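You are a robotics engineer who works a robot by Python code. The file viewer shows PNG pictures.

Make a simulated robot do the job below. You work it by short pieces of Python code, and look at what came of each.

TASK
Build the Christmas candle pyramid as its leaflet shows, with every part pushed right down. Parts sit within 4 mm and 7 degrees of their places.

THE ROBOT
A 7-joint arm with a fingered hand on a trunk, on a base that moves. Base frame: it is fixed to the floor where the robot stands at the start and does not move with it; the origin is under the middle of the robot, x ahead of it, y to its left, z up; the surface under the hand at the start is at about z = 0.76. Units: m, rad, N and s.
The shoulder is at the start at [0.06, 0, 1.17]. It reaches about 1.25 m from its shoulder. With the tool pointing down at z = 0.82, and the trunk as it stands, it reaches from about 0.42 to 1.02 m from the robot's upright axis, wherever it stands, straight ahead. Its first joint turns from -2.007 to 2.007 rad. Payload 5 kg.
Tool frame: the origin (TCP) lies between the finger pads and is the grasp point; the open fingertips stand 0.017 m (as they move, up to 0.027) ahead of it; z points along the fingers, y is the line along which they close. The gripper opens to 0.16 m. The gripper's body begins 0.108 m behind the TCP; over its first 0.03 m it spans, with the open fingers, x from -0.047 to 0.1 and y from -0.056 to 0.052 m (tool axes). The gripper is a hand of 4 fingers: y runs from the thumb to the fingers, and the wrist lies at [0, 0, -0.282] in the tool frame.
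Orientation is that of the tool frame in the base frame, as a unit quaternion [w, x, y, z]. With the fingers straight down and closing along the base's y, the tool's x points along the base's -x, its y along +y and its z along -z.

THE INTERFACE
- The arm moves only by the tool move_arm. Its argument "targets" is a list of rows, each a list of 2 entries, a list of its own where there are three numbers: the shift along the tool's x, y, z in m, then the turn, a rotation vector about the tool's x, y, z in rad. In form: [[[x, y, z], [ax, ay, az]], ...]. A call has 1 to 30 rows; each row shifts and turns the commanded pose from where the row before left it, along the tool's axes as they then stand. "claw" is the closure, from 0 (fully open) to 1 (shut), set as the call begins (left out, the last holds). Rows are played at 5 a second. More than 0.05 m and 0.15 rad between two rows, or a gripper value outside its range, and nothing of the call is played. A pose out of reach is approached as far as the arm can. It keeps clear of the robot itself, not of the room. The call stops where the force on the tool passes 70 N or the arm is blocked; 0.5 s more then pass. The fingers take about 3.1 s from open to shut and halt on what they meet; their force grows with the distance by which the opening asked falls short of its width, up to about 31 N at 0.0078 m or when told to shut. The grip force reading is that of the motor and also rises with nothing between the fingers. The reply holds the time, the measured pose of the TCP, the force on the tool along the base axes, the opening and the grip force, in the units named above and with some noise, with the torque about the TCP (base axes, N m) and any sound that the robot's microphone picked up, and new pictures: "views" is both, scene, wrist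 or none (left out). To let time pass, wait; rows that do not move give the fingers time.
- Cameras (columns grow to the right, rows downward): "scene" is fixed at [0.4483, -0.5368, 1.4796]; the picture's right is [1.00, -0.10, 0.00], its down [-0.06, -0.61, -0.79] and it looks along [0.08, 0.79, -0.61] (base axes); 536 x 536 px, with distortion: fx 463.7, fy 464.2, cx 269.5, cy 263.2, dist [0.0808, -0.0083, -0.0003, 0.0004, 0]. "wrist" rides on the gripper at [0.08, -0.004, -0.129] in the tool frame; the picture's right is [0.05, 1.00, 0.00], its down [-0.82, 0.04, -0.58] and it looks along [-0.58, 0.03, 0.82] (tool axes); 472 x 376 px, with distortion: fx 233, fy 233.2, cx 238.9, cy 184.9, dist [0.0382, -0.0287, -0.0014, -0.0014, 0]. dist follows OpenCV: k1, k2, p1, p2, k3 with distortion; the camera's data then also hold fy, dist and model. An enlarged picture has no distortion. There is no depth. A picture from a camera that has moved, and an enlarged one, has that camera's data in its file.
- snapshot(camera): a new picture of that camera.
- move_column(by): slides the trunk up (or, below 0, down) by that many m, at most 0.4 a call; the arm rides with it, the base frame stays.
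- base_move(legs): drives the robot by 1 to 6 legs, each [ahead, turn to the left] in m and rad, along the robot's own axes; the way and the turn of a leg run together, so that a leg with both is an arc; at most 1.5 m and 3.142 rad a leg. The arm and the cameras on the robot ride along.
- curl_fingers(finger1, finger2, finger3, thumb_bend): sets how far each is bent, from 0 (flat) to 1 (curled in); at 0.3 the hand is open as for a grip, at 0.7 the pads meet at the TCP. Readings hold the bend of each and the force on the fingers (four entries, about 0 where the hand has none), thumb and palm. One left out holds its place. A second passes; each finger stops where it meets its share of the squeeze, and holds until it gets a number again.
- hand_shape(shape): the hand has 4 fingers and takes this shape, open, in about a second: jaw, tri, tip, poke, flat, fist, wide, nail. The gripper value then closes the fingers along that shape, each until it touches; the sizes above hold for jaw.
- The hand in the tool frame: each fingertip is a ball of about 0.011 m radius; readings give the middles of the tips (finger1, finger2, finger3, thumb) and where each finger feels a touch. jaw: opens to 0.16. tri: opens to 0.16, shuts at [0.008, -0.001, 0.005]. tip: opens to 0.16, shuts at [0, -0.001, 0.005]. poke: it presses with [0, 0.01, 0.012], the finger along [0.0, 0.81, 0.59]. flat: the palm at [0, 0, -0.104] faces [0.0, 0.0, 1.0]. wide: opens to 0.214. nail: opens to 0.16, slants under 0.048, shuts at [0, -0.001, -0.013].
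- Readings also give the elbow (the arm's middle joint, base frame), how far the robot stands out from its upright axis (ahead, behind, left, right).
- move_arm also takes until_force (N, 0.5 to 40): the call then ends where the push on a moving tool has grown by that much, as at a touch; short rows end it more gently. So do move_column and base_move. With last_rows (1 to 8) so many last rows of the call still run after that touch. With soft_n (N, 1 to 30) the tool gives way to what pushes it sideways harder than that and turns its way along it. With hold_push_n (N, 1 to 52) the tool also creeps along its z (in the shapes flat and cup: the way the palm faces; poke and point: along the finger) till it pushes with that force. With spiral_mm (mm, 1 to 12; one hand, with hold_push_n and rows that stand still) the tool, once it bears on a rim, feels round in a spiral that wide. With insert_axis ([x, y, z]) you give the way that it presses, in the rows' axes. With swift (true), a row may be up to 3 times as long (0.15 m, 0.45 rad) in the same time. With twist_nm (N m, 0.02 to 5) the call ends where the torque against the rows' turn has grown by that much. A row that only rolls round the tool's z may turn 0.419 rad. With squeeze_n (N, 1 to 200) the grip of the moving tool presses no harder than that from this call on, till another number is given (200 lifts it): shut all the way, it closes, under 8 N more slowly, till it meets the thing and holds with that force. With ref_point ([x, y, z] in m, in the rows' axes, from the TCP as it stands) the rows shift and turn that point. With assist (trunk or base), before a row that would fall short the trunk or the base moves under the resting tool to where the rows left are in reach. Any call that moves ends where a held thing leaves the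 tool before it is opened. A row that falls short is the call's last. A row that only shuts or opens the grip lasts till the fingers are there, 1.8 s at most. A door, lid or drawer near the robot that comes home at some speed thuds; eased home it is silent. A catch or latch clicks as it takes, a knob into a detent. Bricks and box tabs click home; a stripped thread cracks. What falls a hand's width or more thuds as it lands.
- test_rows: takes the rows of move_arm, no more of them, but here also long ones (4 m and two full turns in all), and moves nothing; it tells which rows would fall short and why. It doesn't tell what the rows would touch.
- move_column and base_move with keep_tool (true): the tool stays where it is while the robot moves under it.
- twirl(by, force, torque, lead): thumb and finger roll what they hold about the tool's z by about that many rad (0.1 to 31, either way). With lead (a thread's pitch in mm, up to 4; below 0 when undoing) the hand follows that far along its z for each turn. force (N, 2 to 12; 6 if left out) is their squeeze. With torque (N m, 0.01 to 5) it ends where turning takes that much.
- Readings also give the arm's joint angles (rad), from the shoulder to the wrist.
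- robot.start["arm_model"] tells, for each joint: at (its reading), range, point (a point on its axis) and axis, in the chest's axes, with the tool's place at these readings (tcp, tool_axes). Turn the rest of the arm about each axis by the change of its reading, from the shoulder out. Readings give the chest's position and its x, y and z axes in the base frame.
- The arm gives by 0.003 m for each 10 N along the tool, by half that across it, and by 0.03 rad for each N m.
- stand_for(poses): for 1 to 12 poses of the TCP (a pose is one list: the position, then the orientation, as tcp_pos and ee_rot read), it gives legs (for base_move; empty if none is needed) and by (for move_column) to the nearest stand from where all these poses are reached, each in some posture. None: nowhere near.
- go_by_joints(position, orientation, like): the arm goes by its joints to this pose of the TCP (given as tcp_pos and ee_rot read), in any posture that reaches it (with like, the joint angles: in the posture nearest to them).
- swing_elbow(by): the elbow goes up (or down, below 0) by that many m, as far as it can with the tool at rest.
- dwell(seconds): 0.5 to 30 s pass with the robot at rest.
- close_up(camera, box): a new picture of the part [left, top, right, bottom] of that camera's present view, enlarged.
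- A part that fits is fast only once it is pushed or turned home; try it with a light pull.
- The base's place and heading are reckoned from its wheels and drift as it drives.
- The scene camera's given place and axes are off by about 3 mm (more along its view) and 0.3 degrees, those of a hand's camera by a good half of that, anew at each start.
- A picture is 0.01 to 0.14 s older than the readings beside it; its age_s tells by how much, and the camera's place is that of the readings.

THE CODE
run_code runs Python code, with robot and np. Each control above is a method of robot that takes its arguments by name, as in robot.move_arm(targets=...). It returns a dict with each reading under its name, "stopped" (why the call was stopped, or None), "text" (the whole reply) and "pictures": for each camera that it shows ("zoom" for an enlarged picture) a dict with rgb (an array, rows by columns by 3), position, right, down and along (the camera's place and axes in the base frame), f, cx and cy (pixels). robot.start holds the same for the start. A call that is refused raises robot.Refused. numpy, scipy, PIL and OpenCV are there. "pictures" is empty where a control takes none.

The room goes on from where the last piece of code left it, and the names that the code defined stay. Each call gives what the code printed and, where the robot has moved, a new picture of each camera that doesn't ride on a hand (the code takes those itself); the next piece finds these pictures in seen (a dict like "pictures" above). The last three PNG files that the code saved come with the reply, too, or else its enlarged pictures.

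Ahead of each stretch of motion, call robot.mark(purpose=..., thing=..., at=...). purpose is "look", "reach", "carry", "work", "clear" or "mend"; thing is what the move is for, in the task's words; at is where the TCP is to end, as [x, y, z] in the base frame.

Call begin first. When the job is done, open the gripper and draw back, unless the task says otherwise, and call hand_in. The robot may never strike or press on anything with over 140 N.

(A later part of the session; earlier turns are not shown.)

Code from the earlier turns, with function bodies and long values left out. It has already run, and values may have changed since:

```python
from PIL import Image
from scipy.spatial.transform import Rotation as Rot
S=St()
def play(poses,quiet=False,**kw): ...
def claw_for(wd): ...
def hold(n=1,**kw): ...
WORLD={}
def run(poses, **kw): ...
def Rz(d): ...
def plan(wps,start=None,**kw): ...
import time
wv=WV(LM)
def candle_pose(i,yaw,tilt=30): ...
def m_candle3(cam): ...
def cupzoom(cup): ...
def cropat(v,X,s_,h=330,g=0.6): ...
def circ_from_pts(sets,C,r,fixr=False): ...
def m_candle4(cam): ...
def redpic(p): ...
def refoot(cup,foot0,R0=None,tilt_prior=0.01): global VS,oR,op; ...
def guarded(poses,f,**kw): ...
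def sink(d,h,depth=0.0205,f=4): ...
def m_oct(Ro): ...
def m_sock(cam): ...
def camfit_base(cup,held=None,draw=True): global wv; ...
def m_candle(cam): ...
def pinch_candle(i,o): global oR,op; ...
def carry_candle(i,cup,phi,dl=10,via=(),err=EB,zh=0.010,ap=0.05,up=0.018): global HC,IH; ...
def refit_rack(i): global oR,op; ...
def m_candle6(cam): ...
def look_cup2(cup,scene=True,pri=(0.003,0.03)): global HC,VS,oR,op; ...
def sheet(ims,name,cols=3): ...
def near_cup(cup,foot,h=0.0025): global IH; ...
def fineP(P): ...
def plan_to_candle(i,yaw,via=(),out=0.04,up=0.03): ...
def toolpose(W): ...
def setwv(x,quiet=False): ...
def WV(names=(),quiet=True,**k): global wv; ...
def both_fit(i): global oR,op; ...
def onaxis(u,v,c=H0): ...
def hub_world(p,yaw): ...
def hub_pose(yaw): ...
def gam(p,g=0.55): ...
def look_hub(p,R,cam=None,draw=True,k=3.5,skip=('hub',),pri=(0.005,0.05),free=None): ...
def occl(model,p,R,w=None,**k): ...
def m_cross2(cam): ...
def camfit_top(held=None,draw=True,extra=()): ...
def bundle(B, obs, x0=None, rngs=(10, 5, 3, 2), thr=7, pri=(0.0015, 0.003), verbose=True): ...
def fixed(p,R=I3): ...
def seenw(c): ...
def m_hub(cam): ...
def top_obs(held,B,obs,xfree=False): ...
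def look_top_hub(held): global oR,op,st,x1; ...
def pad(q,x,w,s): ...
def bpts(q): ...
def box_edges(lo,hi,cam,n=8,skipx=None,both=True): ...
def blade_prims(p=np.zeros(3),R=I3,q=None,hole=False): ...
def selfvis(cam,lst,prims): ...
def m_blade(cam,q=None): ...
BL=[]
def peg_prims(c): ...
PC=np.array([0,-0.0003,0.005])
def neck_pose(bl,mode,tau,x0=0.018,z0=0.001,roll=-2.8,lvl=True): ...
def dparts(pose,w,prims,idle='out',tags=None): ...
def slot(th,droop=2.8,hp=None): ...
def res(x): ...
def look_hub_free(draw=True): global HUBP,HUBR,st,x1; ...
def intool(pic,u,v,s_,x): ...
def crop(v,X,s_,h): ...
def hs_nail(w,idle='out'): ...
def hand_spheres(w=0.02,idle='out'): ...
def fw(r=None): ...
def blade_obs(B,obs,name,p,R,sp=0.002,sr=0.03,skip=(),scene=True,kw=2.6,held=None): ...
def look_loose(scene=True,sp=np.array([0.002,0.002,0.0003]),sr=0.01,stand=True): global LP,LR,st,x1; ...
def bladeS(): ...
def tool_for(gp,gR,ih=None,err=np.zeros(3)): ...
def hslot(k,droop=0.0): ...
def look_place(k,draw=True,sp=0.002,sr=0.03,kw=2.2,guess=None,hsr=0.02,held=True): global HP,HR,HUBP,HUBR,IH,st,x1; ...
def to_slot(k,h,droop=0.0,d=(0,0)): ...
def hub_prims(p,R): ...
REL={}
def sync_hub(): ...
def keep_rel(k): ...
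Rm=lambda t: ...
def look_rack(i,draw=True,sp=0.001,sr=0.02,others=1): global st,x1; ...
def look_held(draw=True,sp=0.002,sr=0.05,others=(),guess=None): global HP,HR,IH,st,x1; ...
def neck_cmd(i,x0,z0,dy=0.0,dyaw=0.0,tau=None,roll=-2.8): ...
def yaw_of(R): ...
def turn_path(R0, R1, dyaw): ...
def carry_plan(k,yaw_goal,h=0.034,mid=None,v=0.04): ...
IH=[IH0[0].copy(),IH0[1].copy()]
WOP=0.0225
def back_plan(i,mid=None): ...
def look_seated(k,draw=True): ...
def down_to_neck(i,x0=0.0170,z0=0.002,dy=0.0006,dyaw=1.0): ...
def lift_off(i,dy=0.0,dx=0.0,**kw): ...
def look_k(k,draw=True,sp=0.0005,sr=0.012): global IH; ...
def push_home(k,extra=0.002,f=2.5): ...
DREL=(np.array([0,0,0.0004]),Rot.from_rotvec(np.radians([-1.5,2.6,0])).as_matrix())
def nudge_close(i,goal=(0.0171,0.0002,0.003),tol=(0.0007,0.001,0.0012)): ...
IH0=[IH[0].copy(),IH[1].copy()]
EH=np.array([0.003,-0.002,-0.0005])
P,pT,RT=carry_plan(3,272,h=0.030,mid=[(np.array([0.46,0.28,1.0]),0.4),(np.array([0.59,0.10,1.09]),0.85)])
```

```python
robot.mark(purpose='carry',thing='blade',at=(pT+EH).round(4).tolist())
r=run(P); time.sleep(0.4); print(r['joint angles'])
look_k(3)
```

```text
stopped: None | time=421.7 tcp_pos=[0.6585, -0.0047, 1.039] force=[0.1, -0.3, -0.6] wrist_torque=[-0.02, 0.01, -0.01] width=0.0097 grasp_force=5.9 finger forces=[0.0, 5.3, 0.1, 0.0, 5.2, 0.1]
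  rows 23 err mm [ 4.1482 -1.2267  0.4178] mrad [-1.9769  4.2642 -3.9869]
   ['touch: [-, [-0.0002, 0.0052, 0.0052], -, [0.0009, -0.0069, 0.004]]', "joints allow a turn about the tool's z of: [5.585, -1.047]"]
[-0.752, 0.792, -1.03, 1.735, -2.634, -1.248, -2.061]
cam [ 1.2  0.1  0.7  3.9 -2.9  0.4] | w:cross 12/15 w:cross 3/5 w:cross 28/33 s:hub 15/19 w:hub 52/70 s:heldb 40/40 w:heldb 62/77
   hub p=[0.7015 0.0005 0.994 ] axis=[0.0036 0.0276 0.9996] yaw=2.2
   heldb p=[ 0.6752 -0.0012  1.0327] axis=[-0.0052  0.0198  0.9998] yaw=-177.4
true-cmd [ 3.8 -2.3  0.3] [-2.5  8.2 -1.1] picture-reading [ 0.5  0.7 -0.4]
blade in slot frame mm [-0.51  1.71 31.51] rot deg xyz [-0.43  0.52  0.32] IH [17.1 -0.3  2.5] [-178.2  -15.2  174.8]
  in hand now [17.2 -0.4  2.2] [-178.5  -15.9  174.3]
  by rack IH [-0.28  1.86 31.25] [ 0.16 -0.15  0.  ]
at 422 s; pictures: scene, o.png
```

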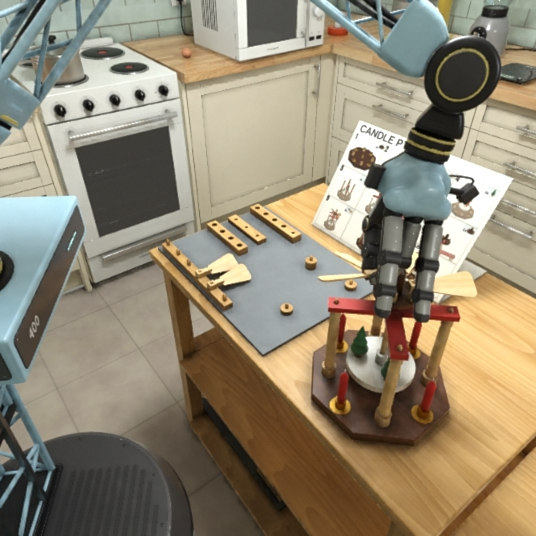

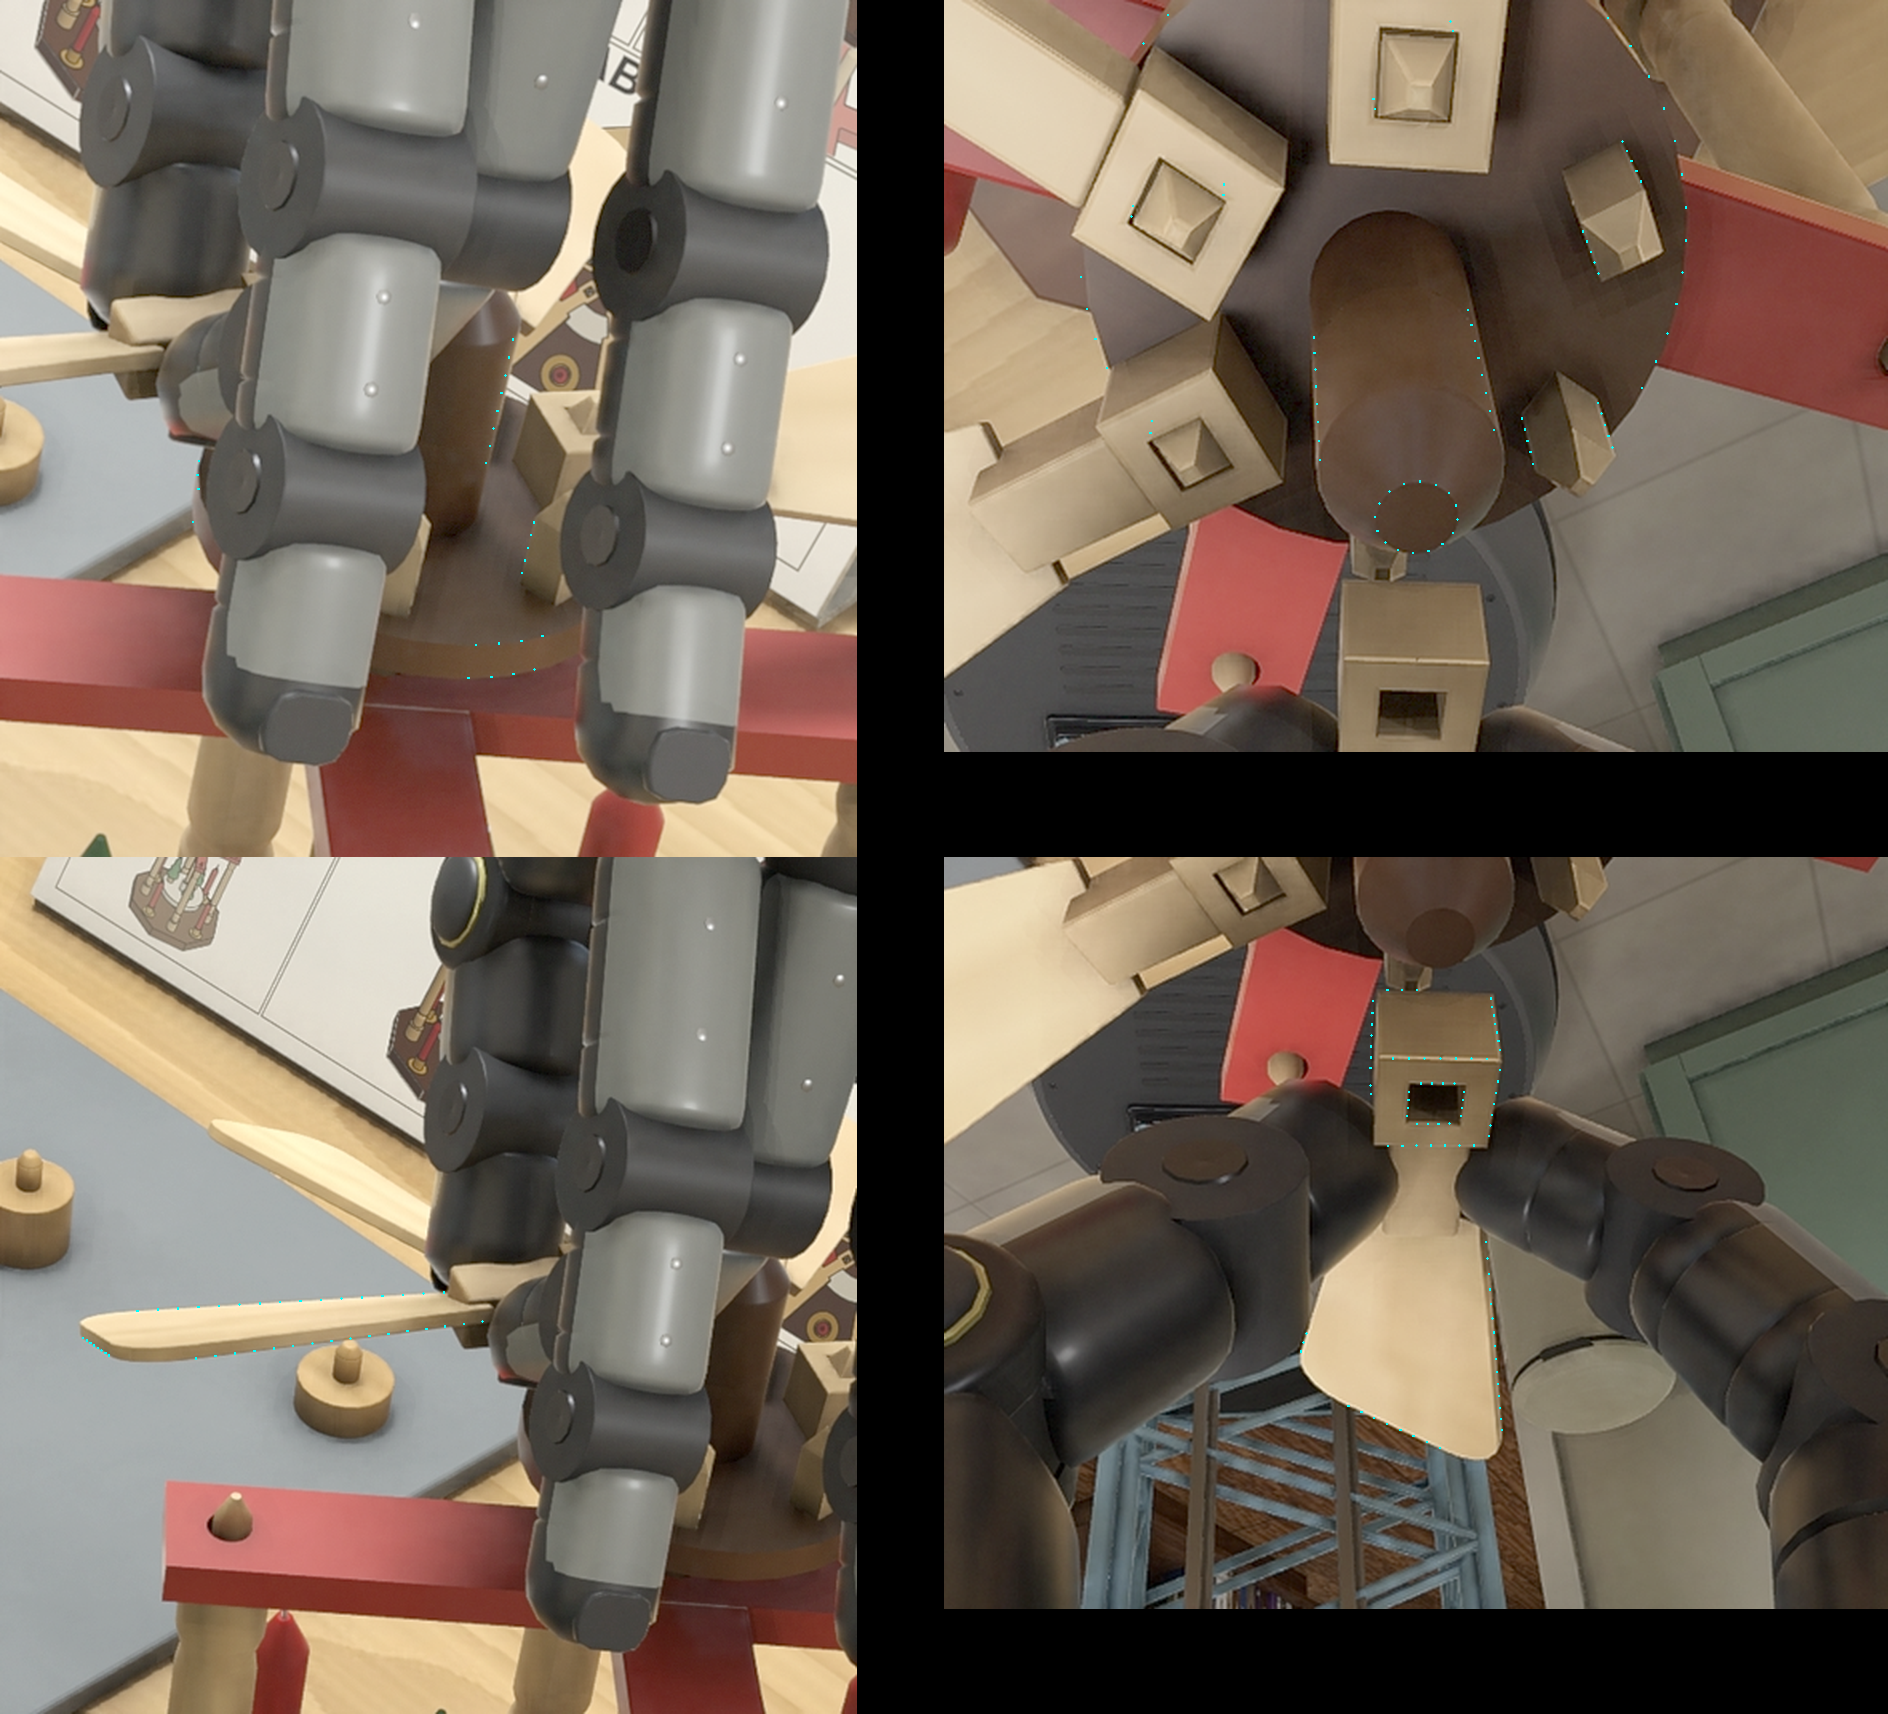

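```python
pa,Ra=to_slot(3,0.0195,0.2)
r=play(plan([(pa,Ra)],v=0.008,minrows=3)); time.sleep(0.4)
look_k(3)
```

```text
stopped: None | time=422.8 tcp_pos=[0.6565, -0.0027, 1.0275] force=[1.2, 0.3, -1.2] wrist_torque=[0.0, 0.03, 0.05] width=0.009 grasp_force=6.4 finger forces=[0.1, 4.8, 0.1, 0.0, 4.9, 0.1]
  rows 3 err mm [ 2.7289 -0.736   0.8838] mrad [-2.3839 -5.1539  1.0721]
   ['touch: [-, [-0.0003, 0.0049, 0.0052], -, [0.0003, -0.0071, 0.0042]]', "joints allow a turn about the tool's z of: [5.585, -1.047]"]
cam [ 0.6  0.1  1.1  4.4 -2.7  0.3] | w:cross 8/13 w:cross 0/4 w:cross 27/31 s:hub 12/16 w:hub 57/72 s:heldb 26/39 w:heldb 56/68
   disc p=[0.7009 0.0007 0.8282] axis=[0. 0. 1.] yaw=0.0
   hub p=[0.7014 0.0006 0.9938] axis=[0.0058 0.0311 0.9995] yaw=2.3
   heldb p=[0.6756 0.001  1.0223] axis=[-0.008   0.0671  0.9977] yaw=-177.7
true-cmd [ 3.9 -1.3  1.5] [-5.3  3.   5.2] picture-reading [2.4 0.6 0.6]
blade in slot frame mm [-1.06 -0.63 21.34] rot deg xyz [ 2.1  0.7 -0.1] IH [17.1 -0.3  2.5] [-178.2  -15.2  174.8]
  in hand now [17.9 -0.1  1.6] [-178.1  -16.   176.3]
  by rack IH [ 0.   -0.71 20.7 ] [ 0.56 -0.04 -0.1 ]
at 423 s; pictures: scene, o.png
```

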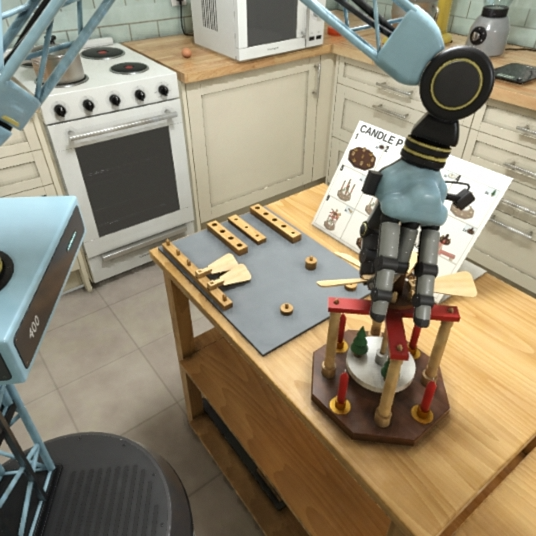

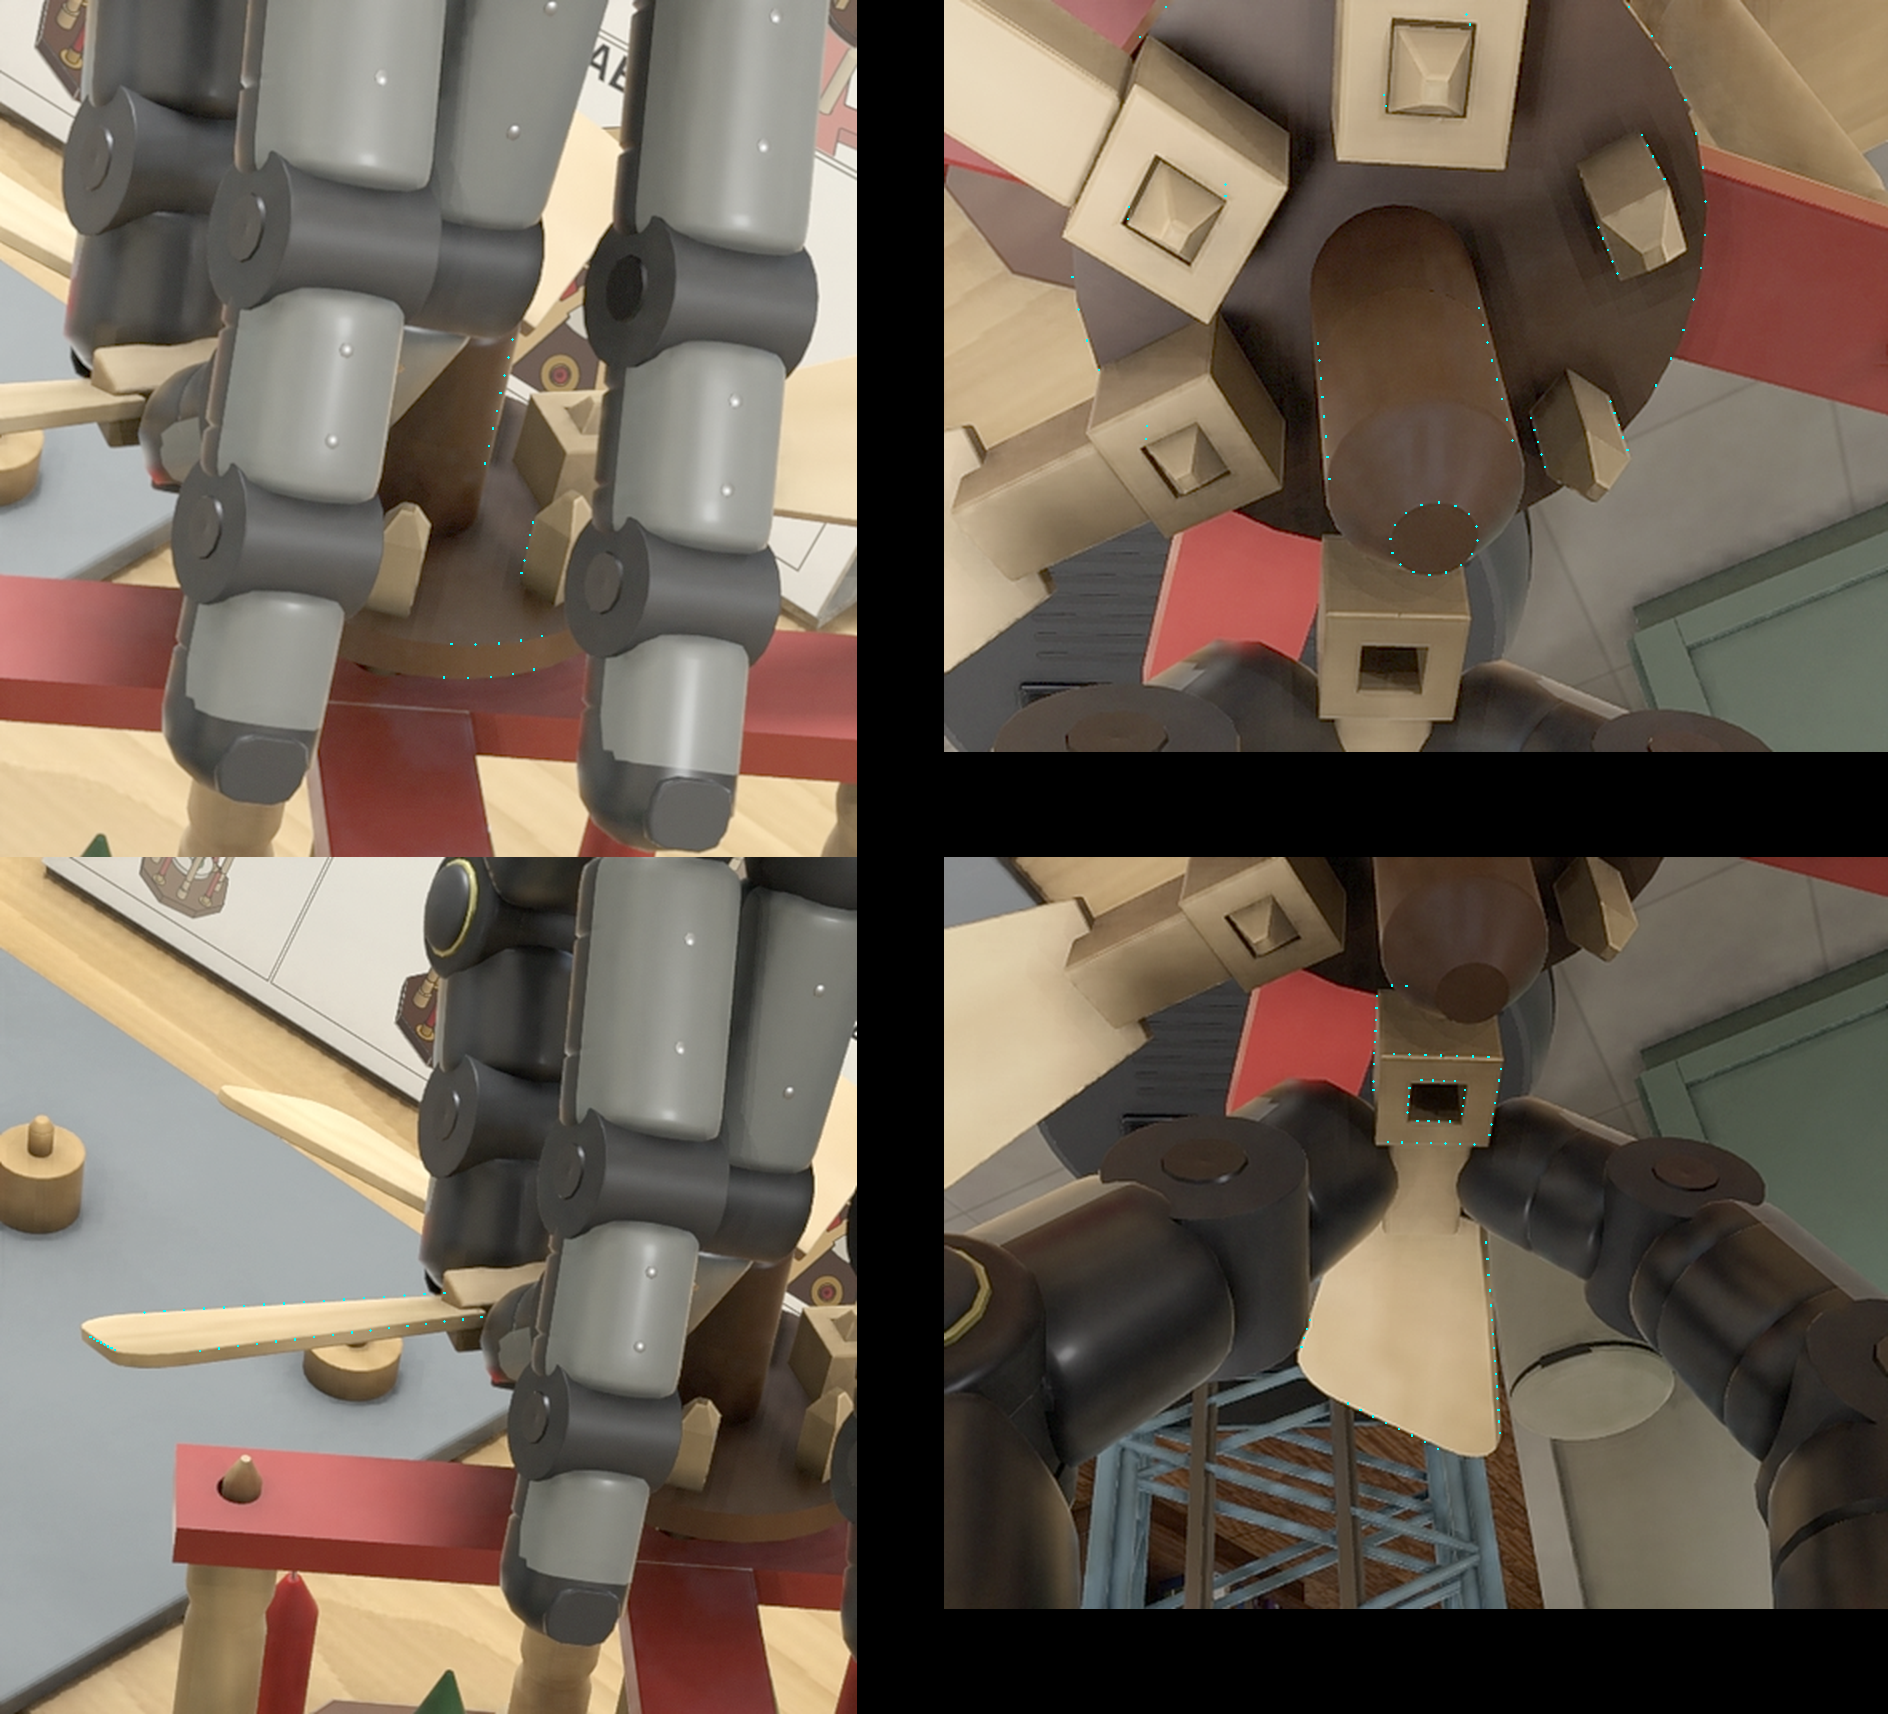

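```python
HP,HR=wv.p+wv.R@IH0[0],wv.R@IH0[1]
r=push_home(3,extra=0.0035)
look_k(3,sp=0.001,sr=0.02)
```

```text
stopped: stopped in row 8: the force on the tool changed by as much as was asked; the commanded pose now lies on the row's line, as far along as the tool got | time=425.0 tcp_pos=[0.6567, -0.0049, 1.0064] force=[-0.7, -0.9, 0.2] wrist_torque=[-0.01, 0.04, 0.01] width=0.0098 grasp_force=8.3 finger forces=[0.1, 6.7, 0.0, 0.0, 6.7, 0.0]
  rows 10 err mm [ 3.0705 -1.3716  4.0193] mrad [-6.2157 -1.1062  0.428 ]
   ['touch: [-, [0.0001, 0.0048, 0.0053], -, [-0.0001, -0.0066, 0.0035]]', "joints allow a turn about the tool's z of: [5.585, -1.047]", "stopped in row 8: the force on the tool changed by as much as was asked; the commanded pose now lies on the row's line, as far along as the tool got"]
  cmd now [0.6547 0.0003 1.004 ] t -2.18
cam [ 0.5  0.8 -0.1  3.7 -0.3  3.1] | w:cross 3/6 w:cross 26/30 w:disc 1/2 s:hub 14/14 w:hub 55/60 s:heldb 28/40 w:heldb 24/33
   disc p=[0.701  0.0006 0.8282] axis=[0. 0. 1.] yaw=0.0
   hub p=[0.701  0.0005 0.9942] axis=[-0.0312  0.0148  0.9994] yaw=3.0
   heldb p=[ 0.6749 -0.0003  1.001 ] axis=[-0.049   0.0555  0.9973] yaw=-176.8
true-cmd [ 3.6 -1.7  2.9] [-3.1  5.1  2.7] picture-reading [ 1.3  0.2 -1.3]
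blade in slot frame mm [-1.07 -0.45  0.64] rot deg xyz [2.38 0.9  0.16] IH [17.1 -0.3  2.5] [-178.2  -15.2  174.8]
  in hand now [17.5 -0.6  1.1] [-178.8  -18.3  176.6]
  by rack IH [-0.27  0.02 -0.51] [ 0.7  -2.08 -0.7 ]
at 425 s; pictures: scene, o.png
```

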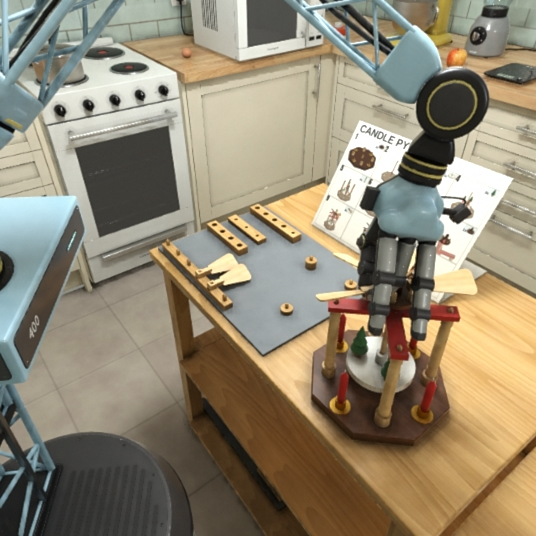

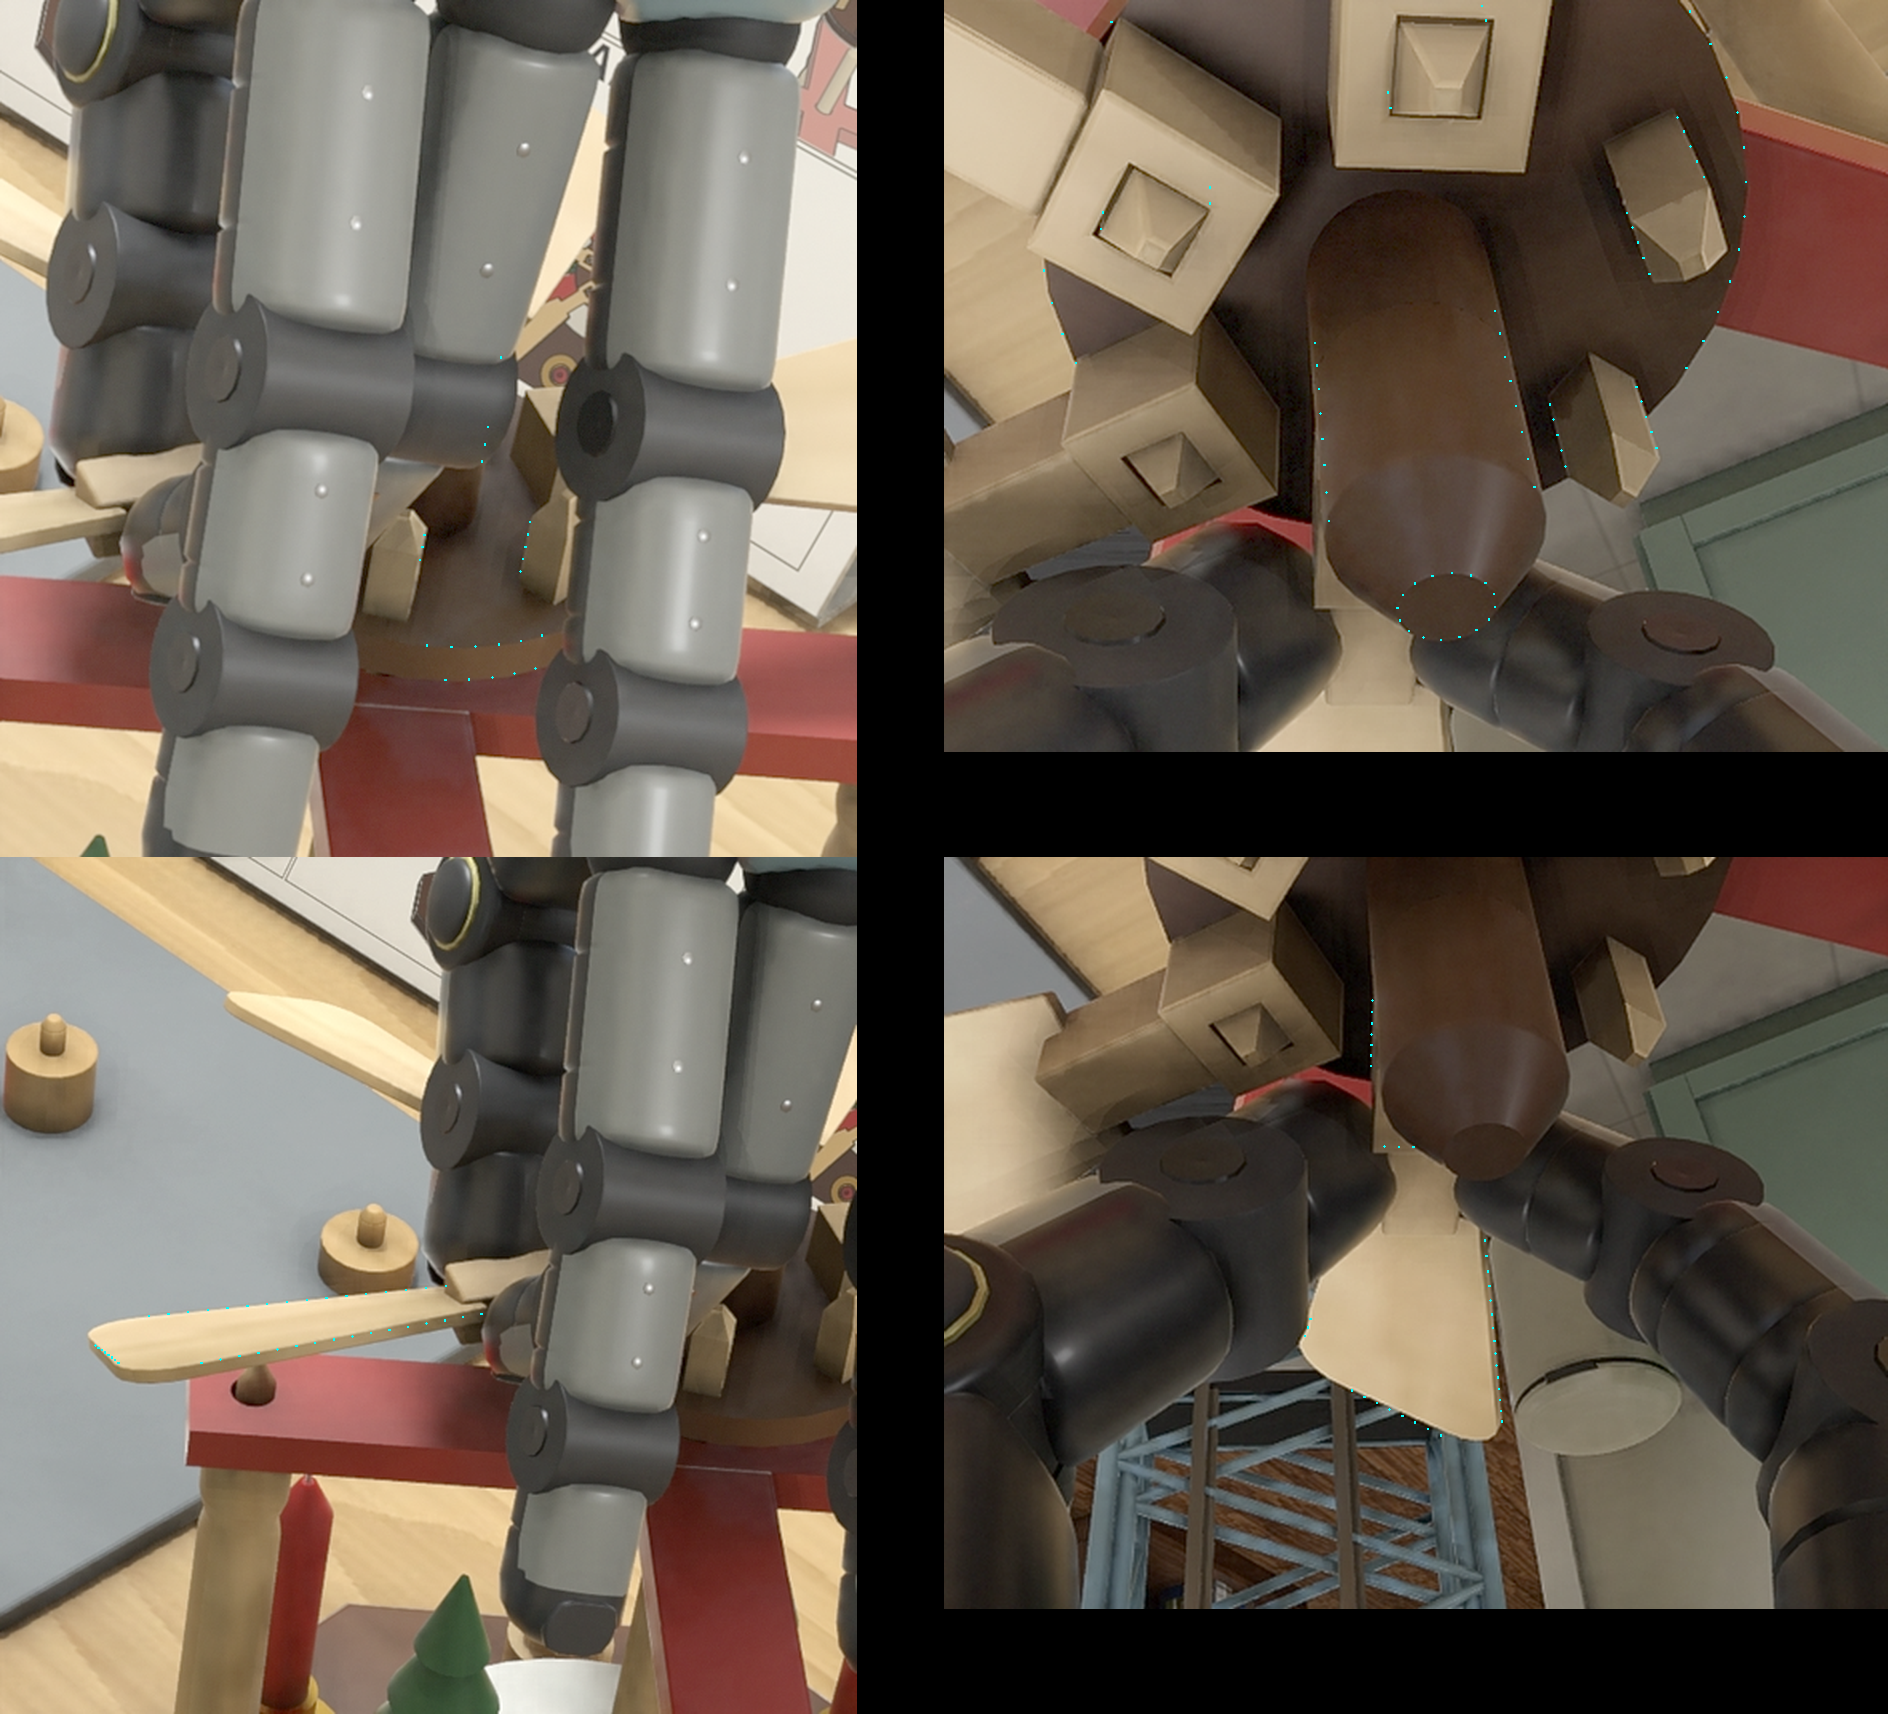

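```python
S.p=S.p+[0,0,0.002]; wv.err=wv.p-S.p
REL[3]=DREL; sync_hub(); YAWNOW=274; ER=np.array([0.0048,0.0006,-0.0003])
P1,P2,pg=back_plan(1,mid=[(np.array([0.58,0.10,1.10]),0.25),(np.array([0.46,0.26,1.0]),0.7)])
```

```text
turn -150
leave [(2.7, 'pb2', 'thumbtip', 0), (3.0, 'hub', 'thumbtip', 0), (3.2, 'pb3', 'f2tip', 0)]
23 path [(19.2, 'pegs', 'idle', 66), (19.7, 'blade1', 'thumbtip', 66), (24.7, 'blade0', 'thumbtip', 66)]
every row is in reach
at 425 s; pictures: scene
```

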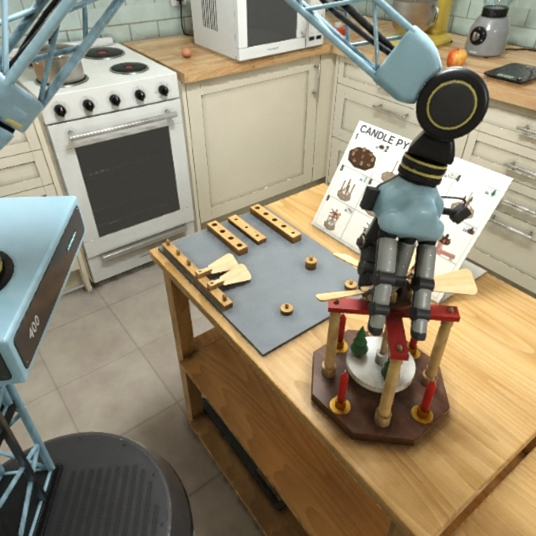

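```python
robot.mark(purpose='clear',thing='blade',at=P1[-1][0].round(4).tolist())
r=play(P1,claw=claw_for(WOP)); time.sleep(0.3); assert not r['stopped']
HUBR=Rot.from_rotvec([-0.028,-0.008,0]).as_matrix()@Rz(2.8)
look_seated(3); Image.open('o.png').save('seat.png')
assert abs(REL[3][0][2])<0.002
robot.mark(purpose='reach',thing='blade',at=pg.round(4).tolist())
r=run(P2); time.sleep(0.4); assert not r['stopped']; print(r['joint angles'],fw())
look_rack(1)
```

```text
stopped: None | time=427.5 tcp_pos=[0.6539, -0.0032, 1.0406] force=[0.1, -0.4, 0.8] wrist_torque=[0.01, -0.02, 0.02] width=0.0239 grasp_force=0.0 finger forces=[0.0, 0.1, 0.0, 0.0, 0.0, 0.0]
  rows 6 err mm [ 3.3467 -0.1457  0.2606] mrad [-6.161  -3.085   0.5438]
   ["joints allow a turn about the tool's z of: [5.585, -1.047]"]
cam [1.4 0.6 1.8 3.1 0.6 2.5] | w:cross 8/8 w:cross 1/9 w:cross 29/41 s:hub 9/13 w:hub 51/61 s:heldb 42/47 w:heldb 57/59
   hub p=[0.7008 0.0003 0.9943] axis=[-0.0123  0.0193  0.9997] yaw=2.9
   heldb p=[ 0.6754 -0.0008  1.0011] axis=[-0.0537  0.0094  0.9985] yaw=-177.4
true-cmd [ 2.8 -1.7 -0.6] [-2.9  1.9  1. ] picture-reading [ 1.4 -0.1 -0.6]
blade in slot frame mm [-1.67 -0.01  0.18] rot deg xyz [-0.45  2.4  -0.31] IH [17.1 -0.3  2.5] [-178.2  -15.2  174.8]
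stopped: None | time=433.1 tcp_pos=[0.3805, 0.3305, 0.8335] force=[0.4, -0.5, 0.1] wrist_torque=[-0.02, -0.02, 0.01] width=0.0239 grasp_force=0.0 finger forces=[0.1, 0.0, 0.0, 0.1, 0.0, 0.0]
  rows 23 err mm [ 3.8892 -0.5249 -0.0734] mrad [-2.616   4.4804 -3.4092]
   ["joints allow a turn about the tool's z of: [5.934, -1.047]"]
[-1.7, 0.942, -1.014, 2.456, -1.321, -0.737, 0.218] 0.023500000000000004
cam [-0.3 -0.4  0.3 -0.2 -0.6  0.4] | s:blade1 97/111 w:blade1 94/104 s:blade0 114/131 w:blade0 84/94
   blade1 p=[0.3675 0.3253 0.7927] axis=[0.0403 0.0284 0.9988] yaw=32.1
   blade0 p=[0.3955 0.2803 0.7926] axis=[0.0258 0.034  0.9991] yaw=32.0
true-cmd [ 5.1 -0.4 -2. ] [-3.4  1.3  1.1] picture-reading [ 1.1  0.3 -1.4]
pinch point in blade frame [15.21 -0.79 35.38] ball mid [15.32 -2.34 35.23] tool y in blade [-0.028  0.998  0.047]
at 433 s; pictures: scene, seat.png, o.png
```

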